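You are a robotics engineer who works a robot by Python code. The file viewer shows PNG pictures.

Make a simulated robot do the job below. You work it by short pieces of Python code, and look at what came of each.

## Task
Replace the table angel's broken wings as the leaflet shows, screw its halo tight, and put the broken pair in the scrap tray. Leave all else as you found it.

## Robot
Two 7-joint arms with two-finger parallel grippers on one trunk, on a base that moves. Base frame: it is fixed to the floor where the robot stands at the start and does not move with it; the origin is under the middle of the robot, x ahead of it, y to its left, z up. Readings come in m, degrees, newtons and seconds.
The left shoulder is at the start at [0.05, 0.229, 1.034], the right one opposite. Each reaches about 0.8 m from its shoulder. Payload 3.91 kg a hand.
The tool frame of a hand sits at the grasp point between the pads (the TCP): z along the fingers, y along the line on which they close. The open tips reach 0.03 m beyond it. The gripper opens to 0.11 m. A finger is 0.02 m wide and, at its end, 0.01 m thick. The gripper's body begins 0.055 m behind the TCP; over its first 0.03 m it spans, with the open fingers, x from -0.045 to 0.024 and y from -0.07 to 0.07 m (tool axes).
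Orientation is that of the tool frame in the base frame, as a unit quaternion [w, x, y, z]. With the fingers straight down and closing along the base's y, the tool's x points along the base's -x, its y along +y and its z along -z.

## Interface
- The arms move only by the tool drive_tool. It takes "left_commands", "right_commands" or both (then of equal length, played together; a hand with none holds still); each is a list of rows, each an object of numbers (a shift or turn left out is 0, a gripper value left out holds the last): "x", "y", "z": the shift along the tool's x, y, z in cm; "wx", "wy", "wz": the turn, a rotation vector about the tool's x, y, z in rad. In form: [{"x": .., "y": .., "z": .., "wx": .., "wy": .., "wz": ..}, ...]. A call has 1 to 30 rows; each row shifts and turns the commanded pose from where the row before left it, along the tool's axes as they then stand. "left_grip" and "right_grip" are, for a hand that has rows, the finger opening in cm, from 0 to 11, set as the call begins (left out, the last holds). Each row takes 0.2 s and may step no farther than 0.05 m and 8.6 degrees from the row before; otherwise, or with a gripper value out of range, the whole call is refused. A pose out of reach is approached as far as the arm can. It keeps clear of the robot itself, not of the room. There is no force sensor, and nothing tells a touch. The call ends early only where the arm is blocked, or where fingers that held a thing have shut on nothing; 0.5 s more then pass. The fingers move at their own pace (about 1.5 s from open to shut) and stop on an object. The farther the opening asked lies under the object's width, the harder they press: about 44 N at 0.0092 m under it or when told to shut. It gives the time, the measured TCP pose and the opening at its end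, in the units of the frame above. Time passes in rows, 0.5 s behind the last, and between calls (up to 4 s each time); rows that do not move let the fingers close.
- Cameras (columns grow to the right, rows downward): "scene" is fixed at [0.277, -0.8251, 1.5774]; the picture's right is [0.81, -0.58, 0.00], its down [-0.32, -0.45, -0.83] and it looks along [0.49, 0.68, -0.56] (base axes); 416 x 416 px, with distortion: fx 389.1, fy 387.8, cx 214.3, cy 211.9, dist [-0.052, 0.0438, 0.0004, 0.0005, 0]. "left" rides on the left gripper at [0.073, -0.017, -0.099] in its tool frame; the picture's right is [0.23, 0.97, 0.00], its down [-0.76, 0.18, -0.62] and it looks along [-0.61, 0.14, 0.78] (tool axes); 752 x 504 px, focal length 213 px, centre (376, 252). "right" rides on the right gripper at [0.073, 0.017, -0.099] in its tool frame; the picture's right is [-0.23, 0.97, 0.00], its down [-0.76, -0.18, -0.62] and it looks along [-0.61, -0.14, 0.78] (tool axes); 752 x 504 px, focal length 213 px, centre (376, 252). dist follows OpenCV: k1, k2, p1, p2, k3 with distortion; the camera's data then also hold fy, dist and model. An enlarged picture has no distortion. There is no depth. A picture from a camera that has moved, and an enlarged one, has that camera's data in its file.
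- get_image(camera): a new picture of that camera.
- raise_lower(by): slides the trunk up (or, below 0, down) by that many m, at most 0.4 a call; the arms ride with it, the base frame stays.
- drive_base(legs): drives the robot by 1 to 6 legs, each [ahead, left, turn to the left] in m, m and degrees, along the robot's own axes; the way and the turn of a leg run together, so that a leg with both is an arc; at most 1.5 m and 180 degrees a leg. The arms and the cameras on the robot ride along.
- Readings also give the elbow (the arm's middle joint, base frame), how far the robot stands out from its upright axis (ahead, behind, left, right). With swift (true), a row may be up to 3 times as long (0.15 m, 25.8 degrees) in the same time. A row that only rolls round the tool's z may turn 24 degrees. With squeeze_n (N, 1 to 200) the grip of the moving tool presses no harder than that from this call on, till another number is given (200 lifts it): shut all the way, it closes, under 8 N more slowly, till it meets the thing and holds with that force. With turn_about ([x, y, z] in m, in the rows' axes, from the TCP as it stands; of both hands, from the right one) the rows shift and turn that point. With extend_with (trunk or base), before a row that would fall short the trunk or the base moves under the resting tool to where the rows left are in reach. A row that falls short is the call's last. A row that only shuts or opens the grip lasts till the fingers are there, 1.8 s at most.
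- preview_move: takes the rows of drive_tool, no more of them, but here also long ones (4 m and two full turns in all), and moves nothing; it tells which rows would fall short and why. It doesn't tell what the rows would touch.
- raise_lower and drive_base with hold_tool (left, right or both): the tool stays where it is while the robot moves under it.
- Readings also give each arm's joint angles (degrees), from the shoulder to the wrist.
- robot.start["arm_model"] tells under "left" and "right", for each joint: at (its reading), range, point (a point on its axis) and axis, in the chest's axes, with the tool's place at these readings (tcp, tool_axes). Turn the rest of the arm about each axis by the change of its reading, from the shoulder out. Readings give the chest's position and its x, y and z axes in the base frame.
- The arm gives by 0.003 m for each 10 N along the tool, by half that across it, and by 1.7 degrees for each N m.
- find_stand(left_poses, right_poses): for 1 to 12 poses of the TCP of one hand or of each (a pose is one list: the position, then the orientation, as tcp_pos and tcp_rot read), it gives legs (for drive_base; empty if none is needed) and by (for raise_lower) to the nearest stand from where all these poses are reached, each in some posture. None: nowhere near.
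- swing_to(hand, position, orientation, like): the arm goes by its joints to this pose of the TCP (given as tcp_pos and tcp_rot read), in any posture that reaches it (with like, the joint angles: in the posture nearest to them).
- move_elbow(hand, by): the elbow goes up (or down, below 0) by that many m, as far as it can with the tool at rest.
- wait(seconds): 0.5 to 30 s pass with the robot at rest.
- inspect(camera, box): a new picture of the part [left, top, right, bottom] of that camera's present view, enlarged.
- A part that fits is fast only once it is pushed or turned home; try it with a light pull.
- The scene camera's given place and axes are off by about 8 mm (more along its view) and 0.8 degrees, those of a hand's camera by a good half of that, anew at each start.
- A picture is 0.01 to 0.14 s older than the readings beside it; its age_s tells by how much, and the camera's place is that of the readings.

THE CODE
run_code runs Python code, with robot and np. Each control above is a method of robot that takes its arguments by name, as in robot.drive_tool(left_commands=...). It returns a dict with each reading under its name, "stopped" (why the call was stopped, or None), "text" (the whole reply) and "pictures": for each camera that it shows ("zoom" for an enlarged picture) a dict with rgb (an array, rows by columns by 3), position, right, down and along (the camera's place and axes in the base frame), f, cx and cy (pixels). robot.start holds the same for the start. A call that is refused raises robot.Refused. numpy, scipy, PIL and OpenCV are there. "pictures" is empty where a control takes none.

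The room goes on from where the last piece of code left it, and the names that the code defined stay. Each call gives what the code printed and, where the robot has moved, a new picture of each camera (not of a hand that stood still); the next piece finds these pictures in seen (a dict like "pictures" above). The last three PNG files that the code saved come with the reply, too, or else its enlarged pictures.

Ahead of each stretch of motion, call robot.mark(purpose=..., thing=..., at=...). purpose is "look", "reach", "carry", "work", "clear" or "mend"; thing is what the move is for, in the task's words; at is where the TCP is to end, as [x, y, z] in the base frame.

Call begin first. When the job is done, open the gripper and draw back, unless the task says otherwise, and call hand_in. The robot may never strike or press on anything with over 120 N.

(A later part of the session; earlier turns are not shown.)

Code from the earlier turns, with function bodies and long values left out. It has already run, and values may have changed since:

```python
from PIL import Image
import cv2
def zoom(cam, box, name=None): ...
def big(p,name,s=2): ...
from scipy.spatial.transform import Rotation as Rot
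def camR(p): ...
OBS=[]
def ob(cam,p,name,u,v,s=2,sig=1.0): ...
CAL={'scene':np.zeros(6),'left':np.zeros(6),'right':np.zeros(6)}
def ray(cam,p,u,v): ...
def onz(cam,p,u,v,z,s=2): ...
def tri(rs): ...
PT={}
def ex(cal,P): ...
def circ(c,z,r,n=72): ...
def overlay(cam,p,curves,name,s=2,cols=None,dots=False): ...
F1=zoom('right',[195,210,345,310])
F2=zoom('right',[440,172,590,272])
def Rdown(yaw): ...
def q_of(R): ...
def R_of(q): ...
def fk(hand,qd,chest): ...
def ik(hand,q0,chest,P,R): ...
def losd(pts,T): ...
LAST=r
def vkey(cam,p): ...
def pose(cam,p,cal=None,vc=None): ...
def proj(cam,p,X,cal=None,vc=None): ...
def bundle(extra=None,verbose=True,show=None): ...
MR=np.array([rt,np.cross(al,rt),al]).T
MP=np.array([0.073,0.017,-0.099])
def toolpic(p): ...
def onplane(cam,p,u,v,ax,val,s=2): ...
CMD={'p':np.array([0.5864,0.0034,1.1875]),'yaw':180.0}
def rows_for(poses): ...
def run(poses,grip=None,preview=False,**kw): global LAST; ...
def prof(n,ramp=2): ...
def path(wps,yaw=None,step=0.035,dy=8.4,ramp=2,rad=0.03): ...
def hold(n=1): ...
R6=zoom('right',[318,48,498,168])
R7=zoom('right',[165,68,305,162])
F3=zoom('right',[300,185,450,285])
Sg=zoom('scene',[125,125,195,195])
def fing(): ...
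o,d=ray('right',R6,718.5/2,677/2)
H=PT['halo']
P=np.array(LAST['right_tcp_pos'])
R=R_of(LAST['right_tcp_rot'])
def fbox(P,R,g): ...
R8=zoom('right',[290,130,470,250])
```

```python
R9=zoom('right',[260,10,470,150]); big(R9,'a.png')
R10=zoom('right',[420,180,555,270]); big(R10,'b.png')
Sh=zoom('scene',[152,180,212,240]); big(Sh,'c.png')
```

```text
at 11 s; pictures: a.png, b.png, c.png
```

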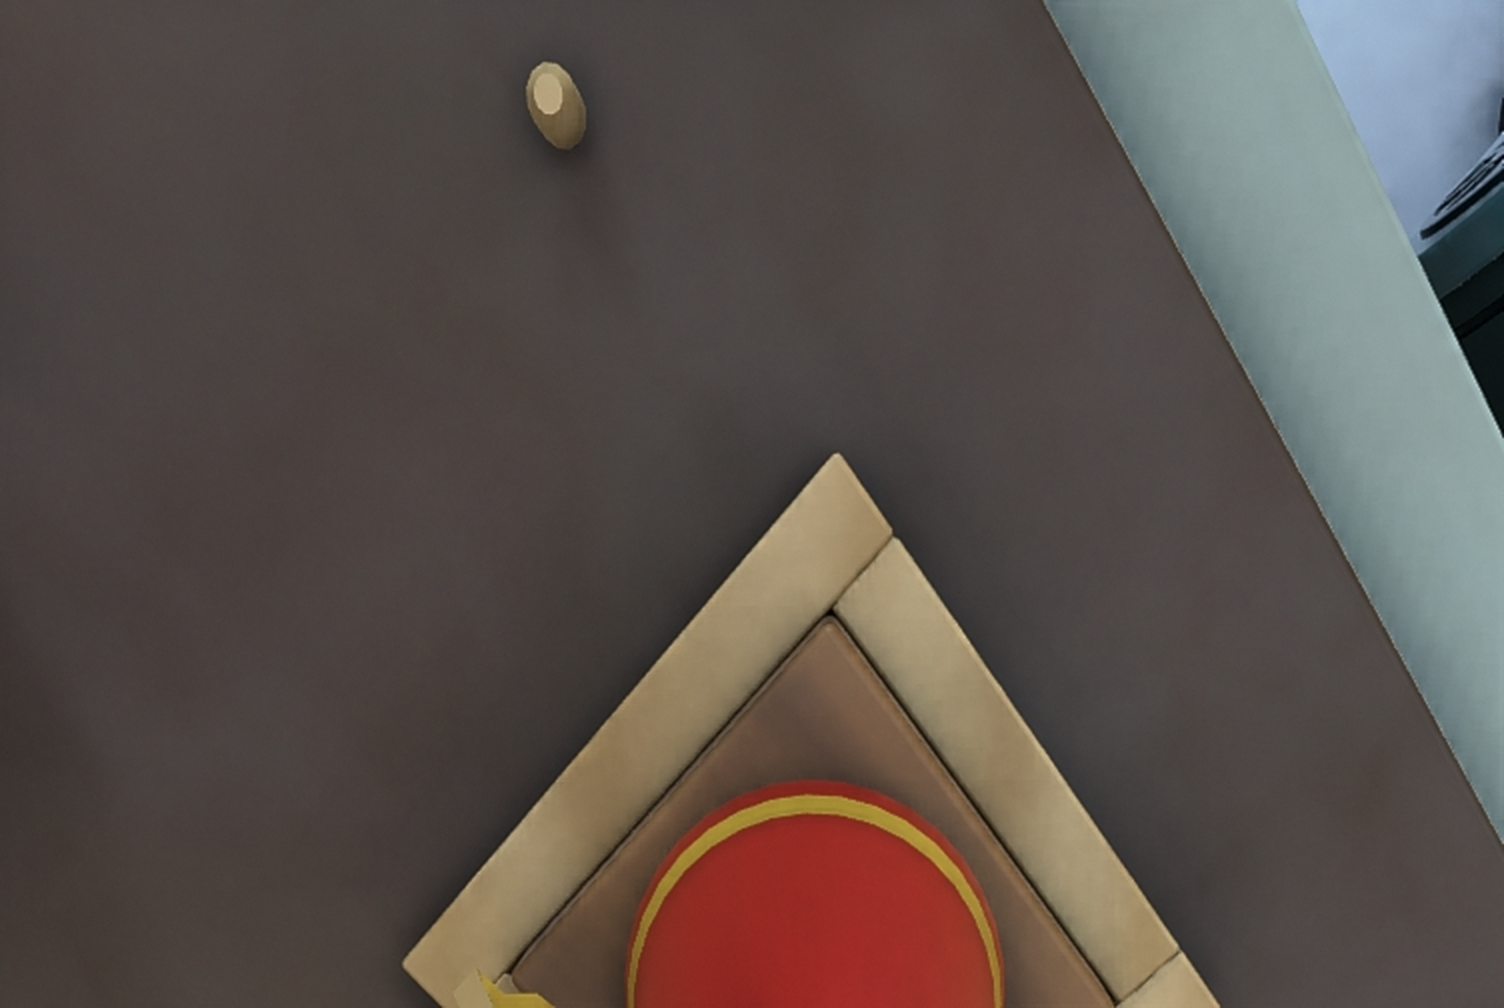

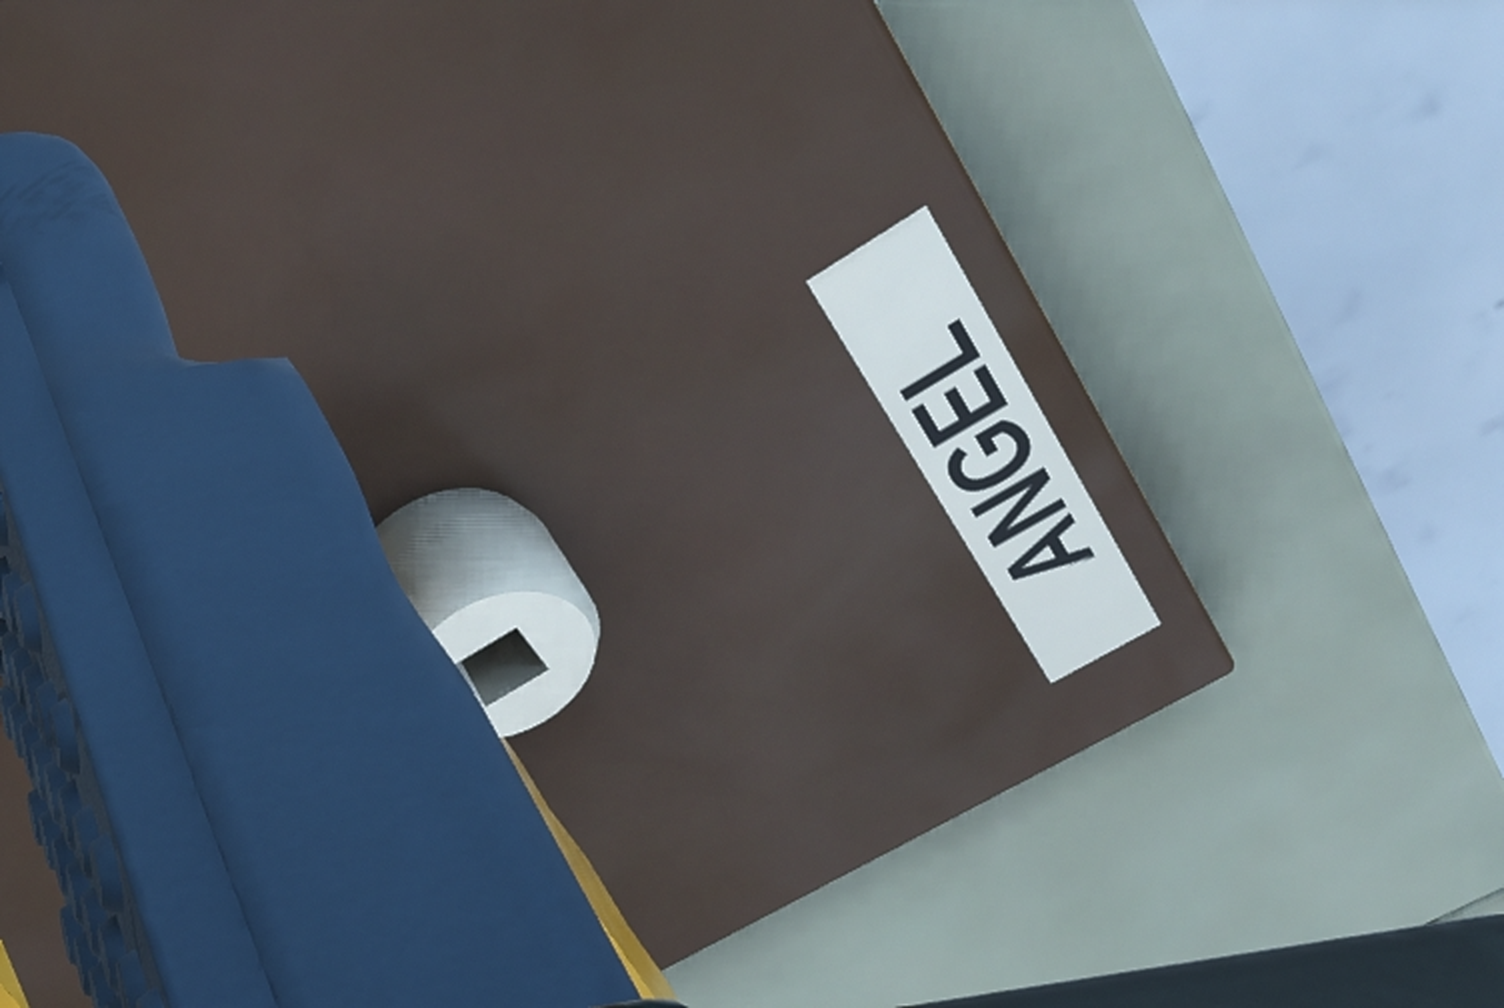

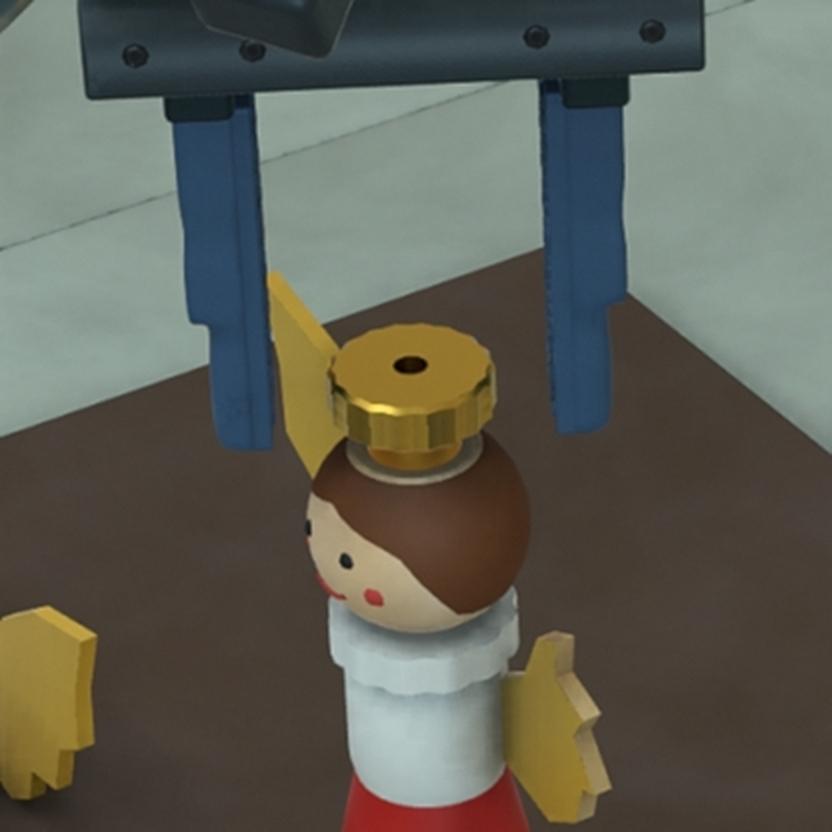

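```python
for n,u,v in [('halo',689.5,789),('eyeR',815,384),('fr_fr',219,122),('fr_nl',1172,175)]: ob('right',R8,n,u,v)
for n,u,v in [('peg1',547.5,94),('fr_nr',837,453)]: ob('right',R9,n,u,v)
for n,u,v in [('lab1',1161,623.5),('lab2',1051,683),('lab3',806,282),('lab4',926,206),('nw',502,666.5)]: ob('right',R10,n,u,v)
OBS[:]=[(c,p,n,u,v,(2.0 if n.startswith(('fr_','mat_','sc')) else s)) for c,p,n,u,v,s in OBS]
FO=[(-1,[(F1,943,106,.1102),(F3,295,270,.0522)]),(-1,[(F1,1073,335,.1102),(F3,394,507,.0522)]),(1,[(F2,187,120,.1102),(F3,1113,94,.0522)]),(-1,[(F1,896,116,.1102),(F3,246,280,.0522)]),(1,[(F2,246,110,.1102),(F3,1168,82,.0522)])]
def fpts(cal):
    c=cal['right']; o=MP+MR@c[:3]; R=MR@Rot.from_rotvec(c[3:]).as_matrix(); out=[]
    for sg,ls in FO:
        rs=[]
        for p,u,v,g in ls:
            d=R@np.array([(u/2-p['cx'])/p['f'],(v/2-p['cy'])/p['f'],1]); rs.append((o-[0,sg*g/2,0],d/np.linalg.norm(d)))
        out.append(tri(rs))
    return np.array(out)
def ex(cal,P):
    r=[(P[k][2]-P['lab1'][2])/0.0003 for k in ('lab2','lab3','lab4')]+[(P[k][2]-P['lab1'][2])/0.001 for k in ('mat_nl','mat_nr')]
    r+=[(P[k][2]-P['peg1'][2])/0.0002 for k in ('peg2','peg3')]
    F=fpts(cal); r+=[(F[0,0]+F[1,0])/2/0.0007,(F[3,1]+F[4,1])/2/0.0004]
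    return r
bundle(ex,show=['halo','peg1','peg2','nw','lab1','fr_nr','fr_nl','fr_fl','fr_fr']); print(fpts(CAL)*1e3)
def toolpose(p):
    o,R=pose('right',p); c=CAL['right']; om=MP+MR@c[:3]; Rm=MR@Rot.from_rotvec(c[3:]).as_matrix()
    Rt=R@Rm.T; return o-Rt@om,Rt
P,R=toolpose(R8); print(P,np.degrees(Rot.from_matrix(R@Rdown(-120).T).as_rotvec()),'halo in tool',(PT['halo']-P)@R*1e3)
```

```text
scene [ 3.7 -2.4  9.4] [ 0.36  0.16 -0.01] +- [1.9 2.4 2.5] [0.07 0.11 0.08]
left [-3.6 -0.3  7.7] [-0.3   0.38  0.41] +- [1.  1.7 2.1] [0.08 0.1  0.1 ]
right [1.1 4.4 1.6] [-0.16  0.34 -0.03] +- [0.3 1.6 2.1] [0.05 0.07 0.09]
fr_fl [ 0.7744 -0.0206  0.8299] [0.6 0.6 2.8] maxres [0.6 0.3 0.4]
fr_fr [ 0.7727 -0.1293  0.8299] [0.6 0.6 2.8] maxres [0.2 0.3 0.3 1.  0.6]
fr_nl [ 0.6657 -0.0186  0.8293] [0.5 0.5 2.8] maxres [0.1 0.7 0.7 0.9 1.  0.6]
fr_nr [ 0.6642 -0.1277  0.8297] [0.5 0.5 2.8] maxres [1.  0.3 0.6 0.7 0.3 1. ]
halo [ 0.7193 -0.0742  1.0261] [0.5 0.5 2.6] maxres [0.  0.2 0.2 0.1 0.1]
lab1 [0.6208 0.228  0.8158] [0.7 0.7 2.8] maxres [0.2 0.3 0.3 0.  0.1 0.1]
nw [0.7025 0.1367 0.8434] [0.6 0.6 2.7] maxres [0.3 0.2 0.2 0.3 0.1 0.4]
peg1 [ 0.6675 -0.1833  0.8303] [0.5 0.5 2.7] maxres [0.3 0.6 0.4 0.1 0.3 0.2 0.4 0.2]
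peg2 [ 0.6663 -0.2633  0.8303] [0.6 0.6 2.7] maxres [0.1 0.5 0.2 0.3 0.1 0.3]
[[  9.7767  -1.2241  25.9172]
 [-10.1034  -1.2623  26.4147]
 [  9.8898   0.5909  25.8702]
 [  9.9039  -4.5513  25.6871]
 [  9.8544   4.0135  25.7791]]
[ 0.7197 -0.0734  1.0404] [ 0.1049 -0.0461 -0.0765] halo in tool [ 0.907  -0.1034 14.3058]
at 11 s; pictures: none, as the robot has not moved
```

```python
AX=np.array([0.7188,-0.0742])
robot.mark(purpose='reach',thing='halo',at=[*AX,1.0365])
run([([*AX,1.0365],-120)]*6,grip=0,squeeze_n=25)
G1=zoom('right',[290,130,470,250])
Sb0=zoom('scene',[150,225,220,295])
robot.mark(purpose='work',thing='halo',at=[*AX,1.038])
run(path([[*AX,1.0377]],yaw=90,ramp=1))
G2=zoom('right',[290,130,470,250]); Sh2=zoom('scene',[152,180,212,240]); Sb1=zoom('scene',[150,225,220,295])
def side(ps,name,s=1): 
    im=np.hstack([p['rgb'] for p in ps]); Image.fromarray(im).resize((int(im.shape[1]*s),int(im.shape[0]*s)),Image.LANCZOS).save(name)
side([G1,G2],'a.png'); side([Sh,Sh2],'b.png',2); side([Sb0,Sb1],'c.png',2)
```

```text
t 12.5 cmd [ 0.7188 -0.0742  1.0365] -120 read-cmd mm [ 0.1 -0.8  0.5] deg [ 0.    0.   -0.25] gap 0.0308 q [143.8, 39.4, -130.2, 94.7, -51.4, 87.6, 160.1] chest 1.0334
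t 18.2 cmd [ 0.7188 -0.0742  1.0377] 90.0 read-cmd mm [ 1.4  1.  -0.8] deg [ 0.41 -0.08  0.16] gap 0.0308 q [123.9, 46.4, -101.2, 94.4, -65.6, 101.6, -41.9] chest 1.0353
at 18 s; pictures: scene, right, a.png, b.png, c.png
```

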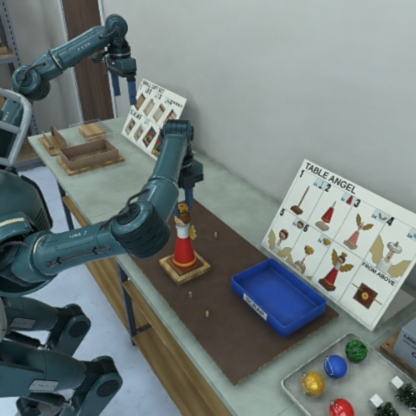

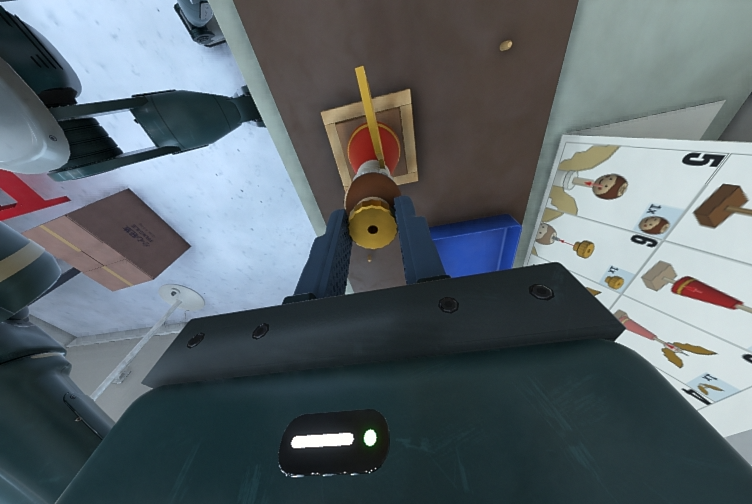

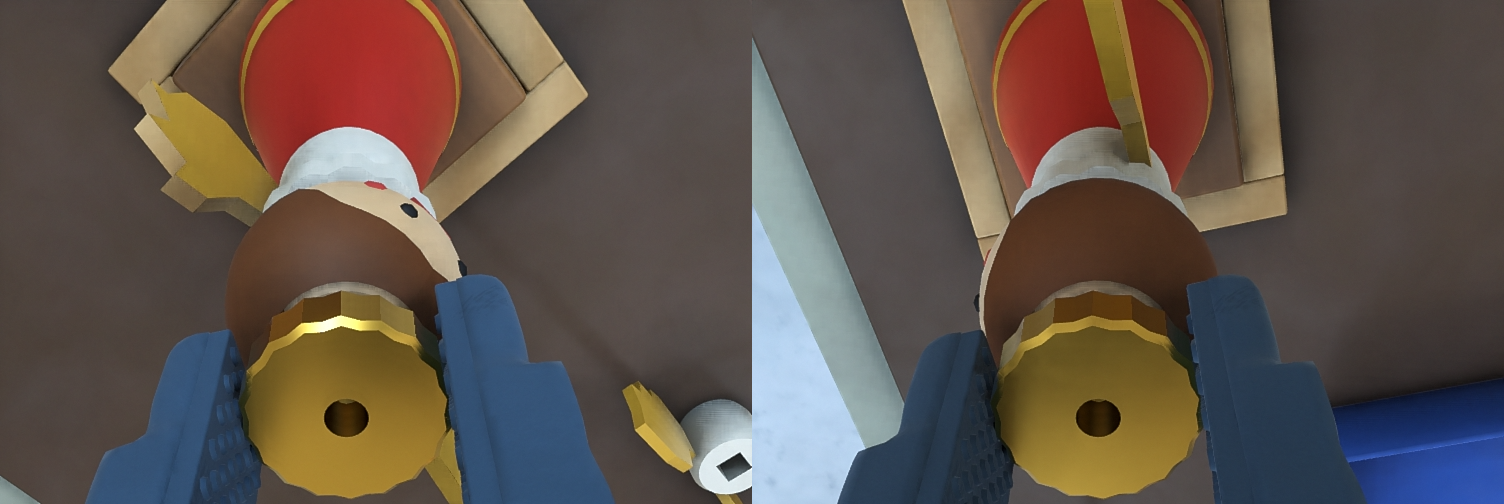

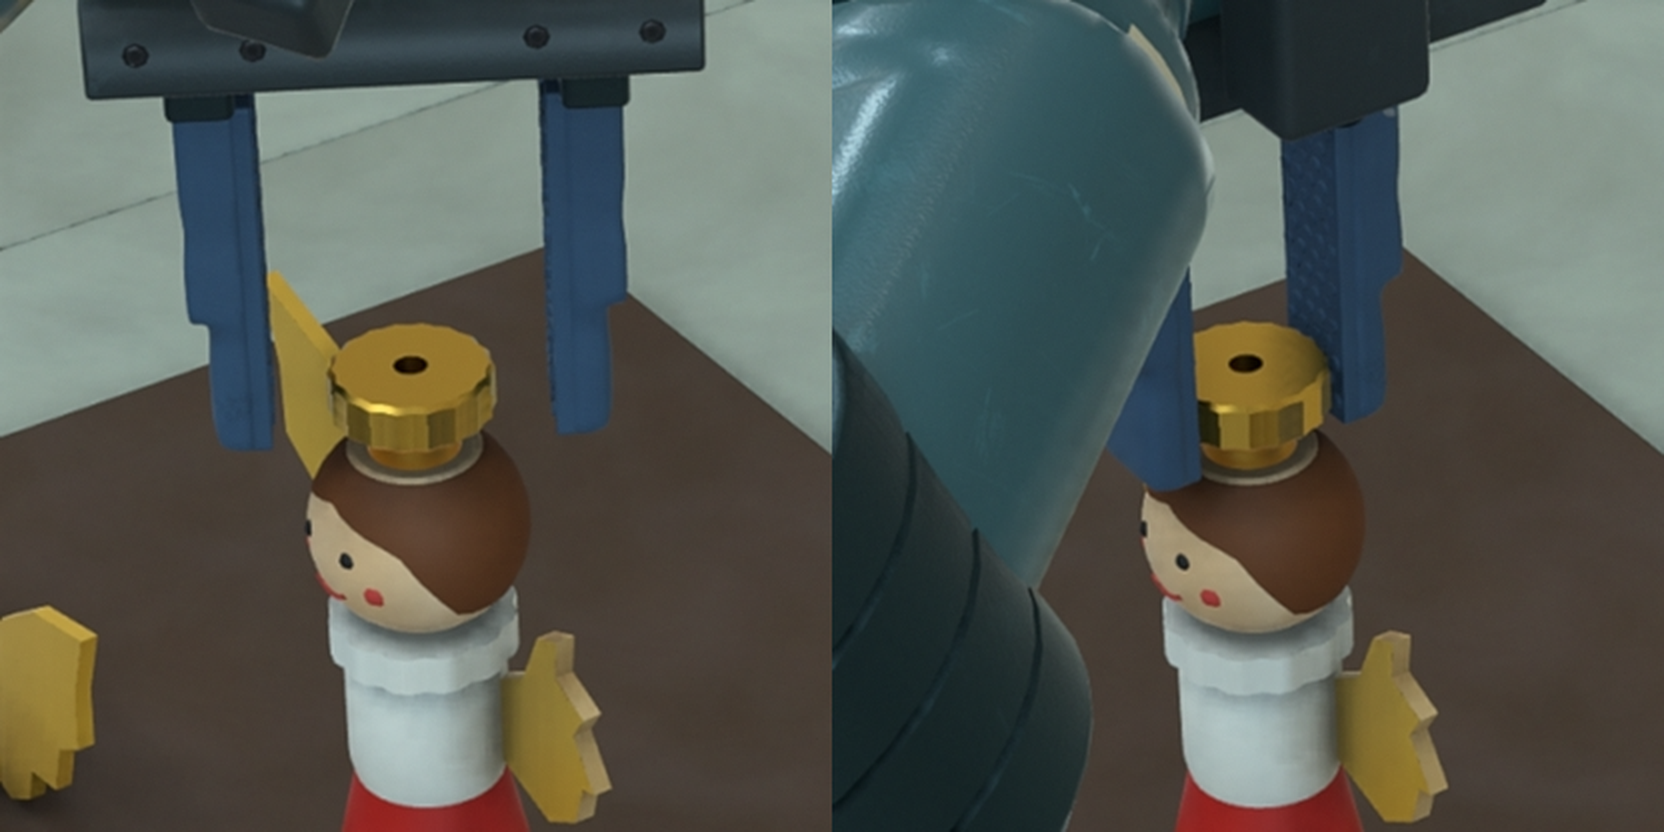

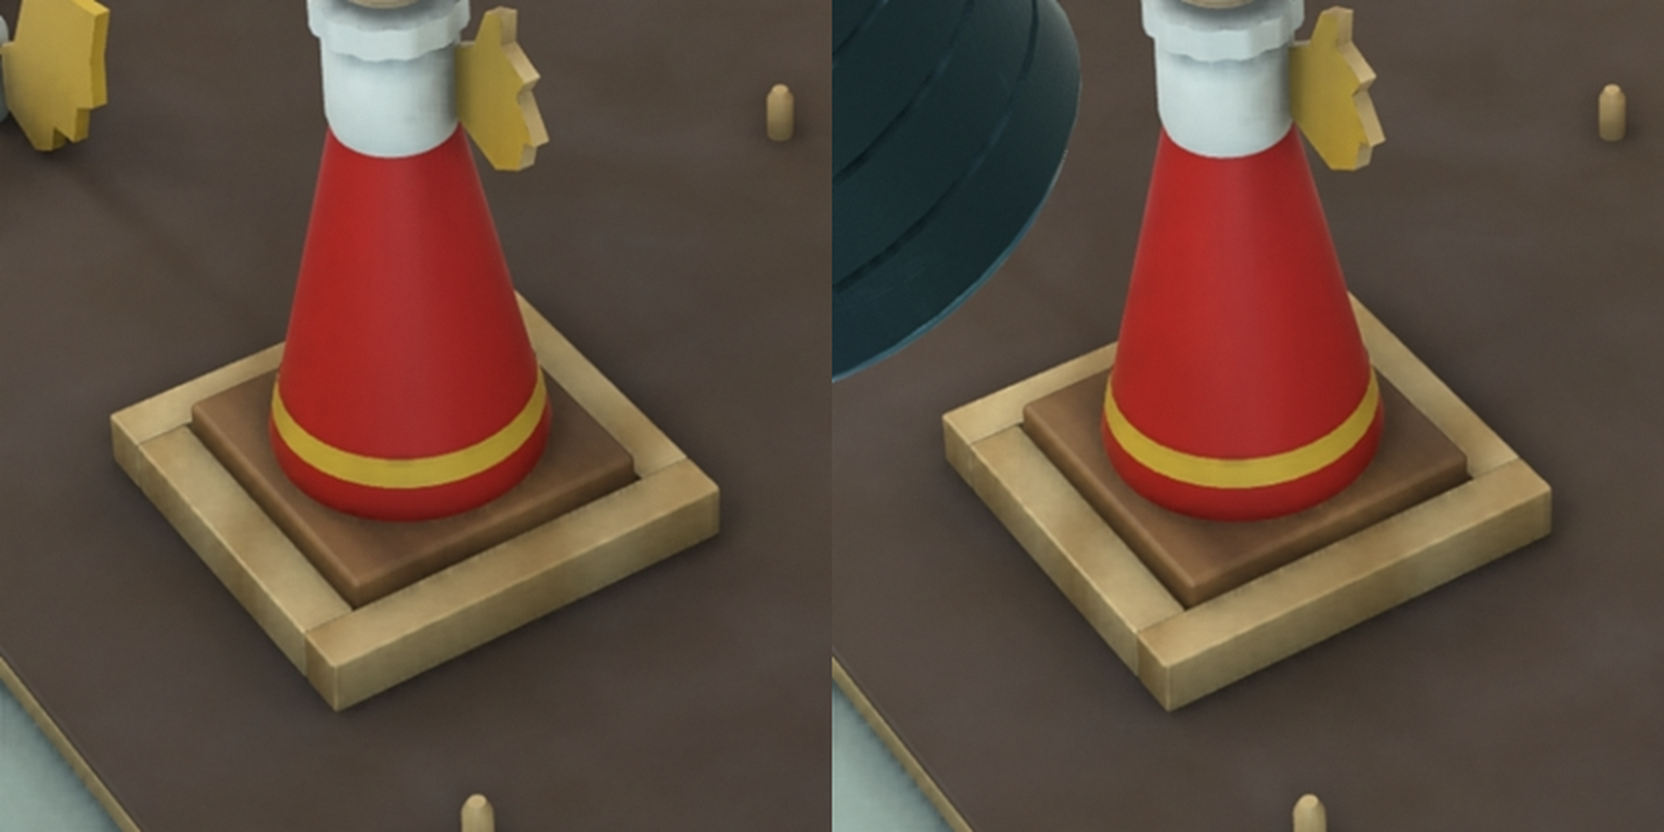

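```python
def roll(y,dy=22): return path([CMD['p']],yaw=y,dy=dy,ramp=1)
ps=roll(205); run(ps+[([*AX,1.0405],205)])
G3=zoom('right',[290,130,470,250]); Sh3=zoom('scene',[152,180,212,240]); Sb2=zoom('scene',[150,225,220,295])
side([G1,G3],'a.png'); side([Sh,Sh3],'b.png',1.5); side([Sb0,Sb2],'c.png',1.5)
```

```text
t 20.0 cmd [ 0.7188 -0.0742  1.0405] 205 read-cmd mm [ 0.6 -0.3 -2.5] deg [0.34 0.07 0.07] gap 0.0308 q [115.5, 47.0, -89.2, 94.5, -70.3, 107.4, -154.3] chest 1.0329
at 20 s; pictures: scene, right, a.png, b.png, c.png
```

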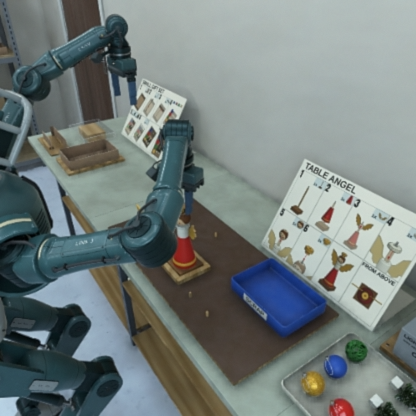

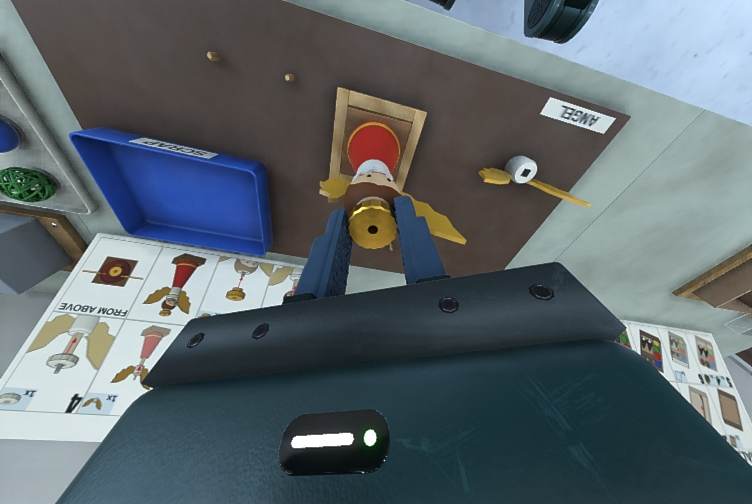

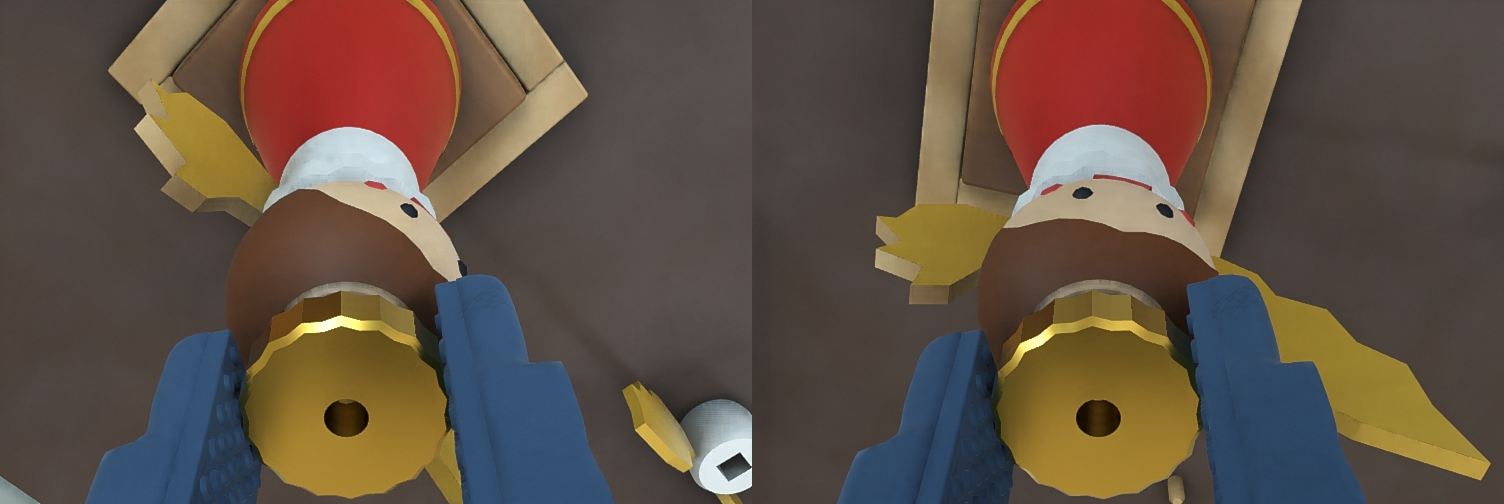

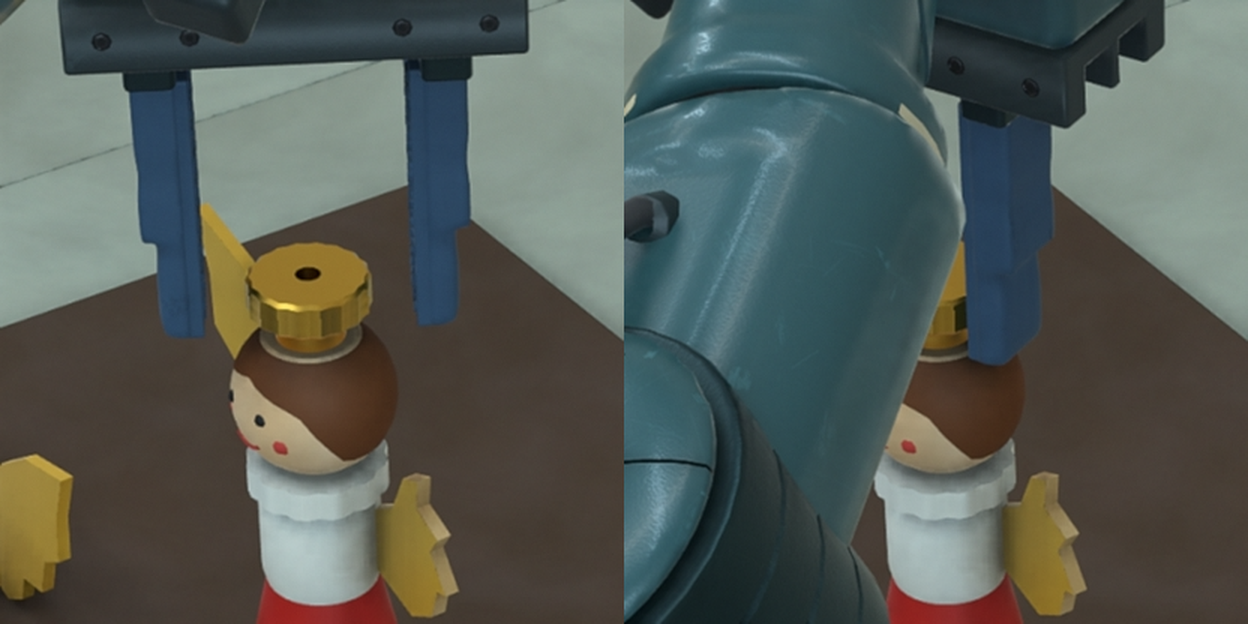

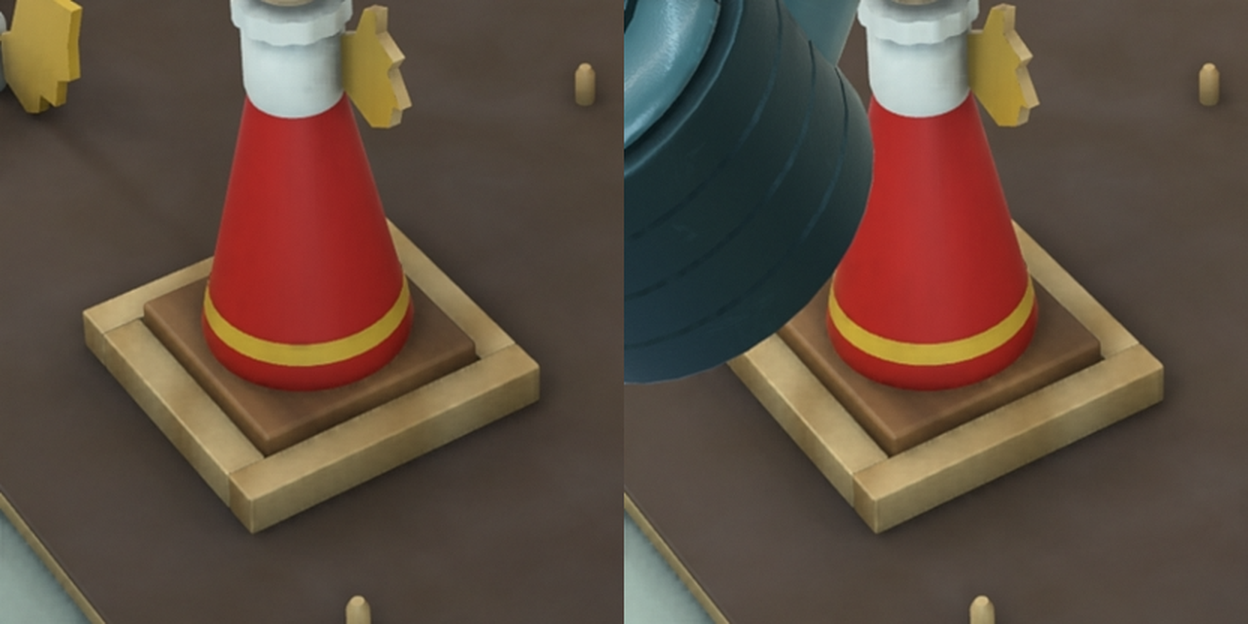

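```python
def unscrew(z0):
    robot.mark(purpose='work',thing='halo',at=[*AX,z0+0.003])
    run([([*AX,z0],CMD['yaw'])],grip=4.2)
    run(roll(-120))
    run(hold(1),grip=0,squeeze_n=25)
    a=zoom('right',[290,130,470,250]); b=zoom('scene',[152,180,212,240])
    ps=roll(205); k=len(ps)//2
    ps=ps[:k]+[([*AX,z0+0.0012],ps[k-1][1])]+[([*AX,z0+0.0012],y) for p,y in ps[k:]]+[([*AX,z0+0.0035],205)]
    run(ps)
    c=zoom('right',[290,130,470,250]); d=zoom('scene',[152,180,212,240])
    return a,b,c,d
U2=unscrew(1.0378)
side([G3,U2[2]],'a.png'); side([Sh,U2[1],U2[3]],'b.png',1.5)
```

```text
t 20.7 cmd [ 0.7188 -0.0742  1.0378] 205 read-cmd mm [ 0.  -0.4 -0.1] deg [0.22 0.05 0.07] gap 0.0418 q [115.3, 47.0, -89.2, 94.5, -70.5, 107.3, -154.3] chest 1.0331
t 24.3 cmd [ 0.7188 -0.0742  1.0378] -120.0 read-cmd mm [-0.3 -0.9 -1.3] deg [-0.1  -0.06 -0.51] gap 0.0418 q [143.9, 39.3, -130.5, 94.8, -51.4, 87.3, 160.3] chest 1.0334
t 25.5 cmd [ 0.7188 -0.0742  1.0378] -120.0 read-cmd mm [ 0.  -1.1 -1.3] deg [0. 0. 0.] gap 0.0305 q [143.8, 39.3, -130.3, 94.8, -51.5, 87.4, 159.9] chest 1.0333
t 29.5 cmd [ 0.7188 -0.0742  1.0413] 205 read-cmd mm [ 0.7 -0.4 -1.5] deg [ 0.02 -0.11  0.07] gap 0.0305 q [115.7, 46.7, -89.3, 94.2, -70.4, 107.6, -154.3] chest 1.0329
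at 30 s; pictures: scene, a.png, b.png
```

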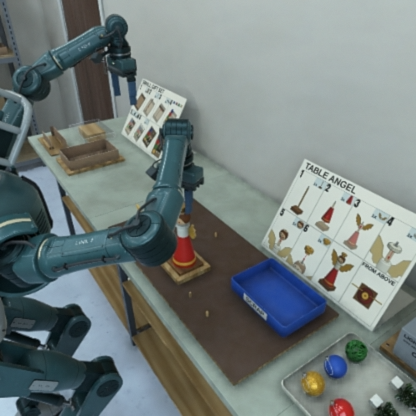

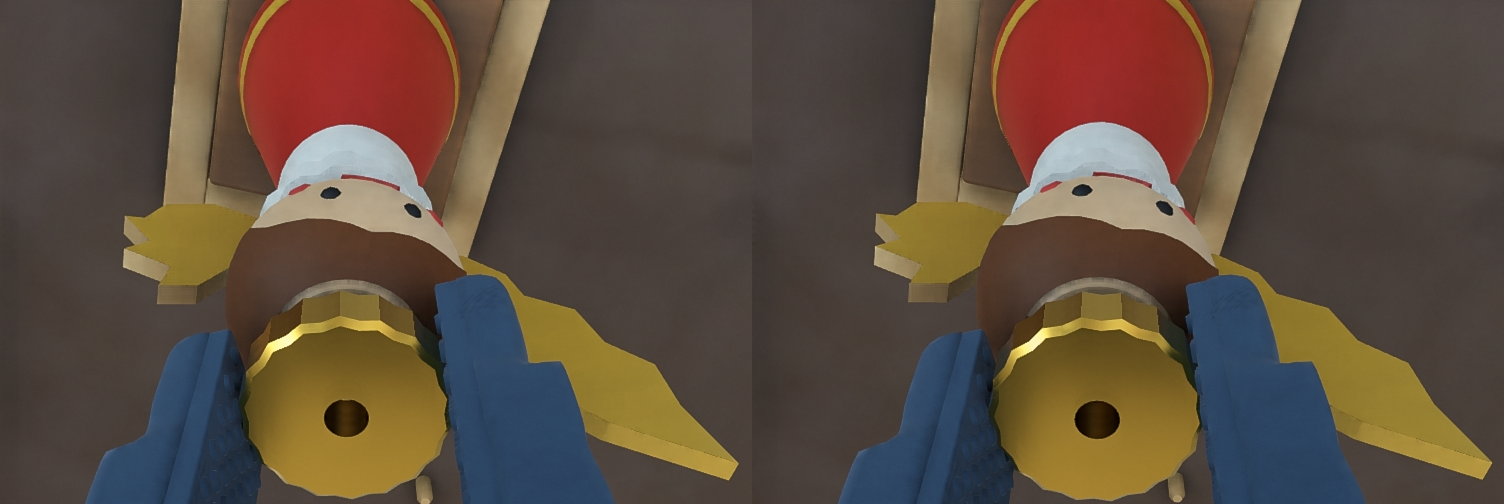

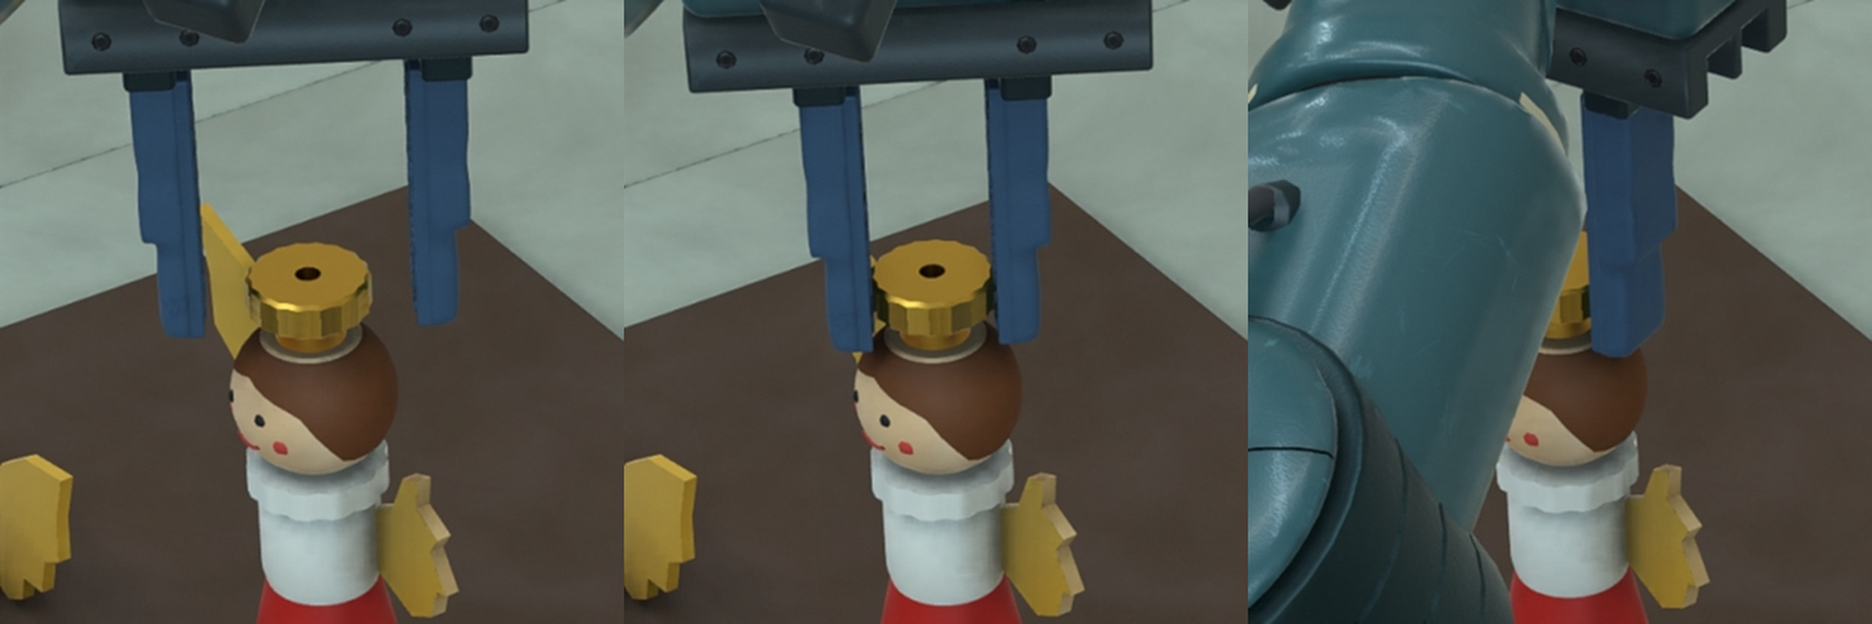

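```python
def unscrew(z0):
    robot.mark(purpose='work',thing='halo',at=[*AX,z0+0.0025])
    run([([*AX,z0-0.001],CMD['yaw'])])
    run([([*AX,z0],CMD['yaw'])],grip=4.2)
    run(roll(-120))
    run(hold(1),grip=0,squeeze_n=25)
    a=zoom('right',[290,130,470,250]); b=zoom('scene',[152,180,212,240])
    run(roll(205)+[([*AX,z0+0.0025],205)])
    c=zoom('right',[290,130,470,250]); d=zoom('scene',[152,180,212,240])
    return a,b,c,d
U3=unscrew(1.0387)
side([U2[2],U3[2]],'a.png'); side([Sh,U3[1],U3[3]],'b.png',1.5)
```

```text
t 30.0 cmd [ 0.7188 -0.0742  1.0377] 205 read-cmd mm [ 0.1  0.4 -0.2] deg [ 0.05 -0.22  0.07] gap 0.0305 q [115.5, 46.8, -89.3, 94.6, -70.6, 107.3, -154.2] chest 1.033
t 30.6 cmd [ 0.7188 -0.0742  1.0387] 205 read-cmd mm [ 0.1  0.6 -1.2] deg [ 0.05 -0.22 -0.04] gap 0.0426 q [115.5, 46.9, -89.3, 94.6, -70.6, 107.3, -154.2] chest 1.0329
t 34.2 cmd [ 0.7188 -0.0742  1.0387] -120.0 read-cmd mm [ 0.2 -0.3 -0.9] deg [-0.04 -0.16 -0.25] gap 0.0426 q [143.3, 39.6, -129.4, 94.6, -51.9, 88.0, 160.5] chest 1.0333
t 35.4 cmd [ 0.7188 -0.0742  1.0387] -120.0 read-cmd mm [ 0.4 -0.4 -0.8] deg [ 0.    0.   -0.25] gap 0.0303 q [143.3, 39.5, -129.3, 94.5, -51.9, 88.1, 160.4] chest 1.0333
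t 39.6 cmd [ 0.7188 -0.0742  1.0412] 205 read-cmd mm [-1.2  1.1 -1.8] deg [-0.14  0.09 -0.04] gap 0.0303 q [114.5, 46.7, -87.6, 94.4, -70.9, 108.5, -153.7] chest 1.0333
at 40 s; pictures: scene, a.png, b.png
```

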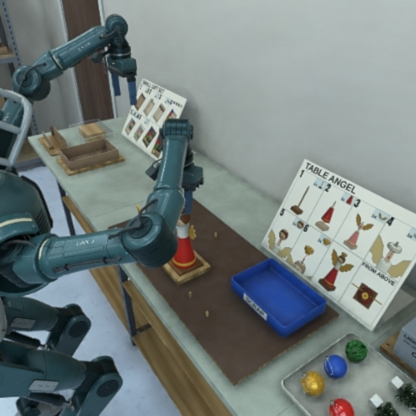

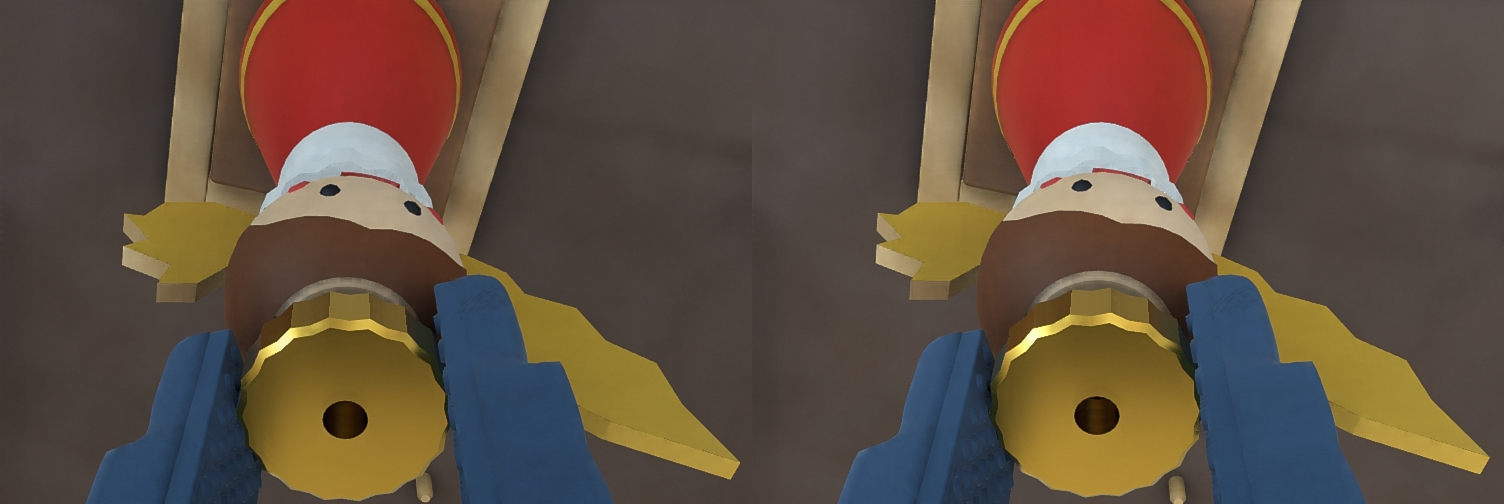

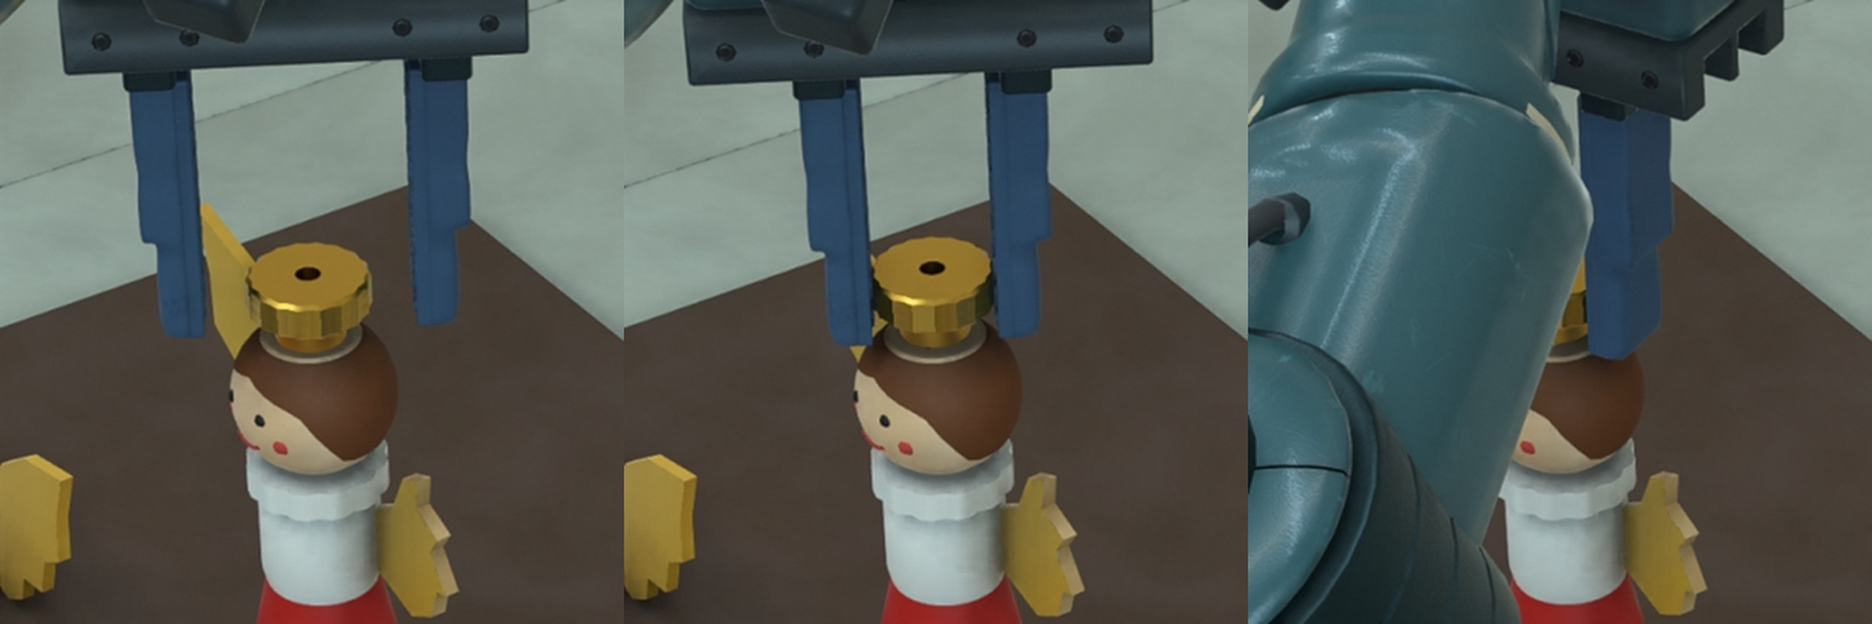

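```python
def shift(p0,p1,box):
    l,t,r,b=box; a=cv2.cvtColor(p0['rgb'],cv2.COLOR_RGB2GRAY).astype(np.float32); c=cv2.cvtColor(p1['rgb'],cv2.COLOR_RGB2GRAY).astype(np.float32)
    m=cv2.matchTemplate(c,a[t:b,l:r],cv2.TM_CCOEFF_NORMED); _,s,_,(x,y)=cv2.minMaxLoc(m)
    W=np.array([[1,0,x],[0,1,y]],np.float32); s,W=cv2.findTransformECC(a[t:b,l:r],c,W,cv2.MOTION_TRANSLATION)
    return np.array([W[0,2]-l,W[1,2]-t]).round(2),round(s,3)
WB=(262,310,310,414)
print([shift(Sh,p,WB) for p in (Sh3,U2[1],U2[3],U3[1],U3[3])])
run([([*AX,1.0432],205)])
d=zoom('scene',[152,180,212,240]); c=zoom('right',[290,130,470,250]); print(shift(Sh,d,WB))
side([U3[2],c],'a.png'); side([U3[3],d],'b.png',1.5)
```

```text
[(array([ 2.67, -1.09], dtype=float32), 0.996), (array([ 1.1, -0.6], dtype=float32), 0.998), (array([ 1.98, -5.98], dtype=float32), 0.996), (array([ 1.18, -0.48], dtype=float32), 0.998), (array([ 0.1 , -1.33], dtype=float32), 0.997)]
t 40.3 cmd [ 0.7188 -0.0742  1.0432] 205 read-cmd mm [-0.3 -0.7 -2.3] deg [-0.02  0.11 -0.18] gap 0.0303 q [114.6, 46.8, -87.5, 94.3, -70.8, 108.6, -153.8] chest 1.0334
(array([ 0.45, -3.06], dtype=float32), 0.997)
at 40 s; pictures: scene, a.png, b.png
```

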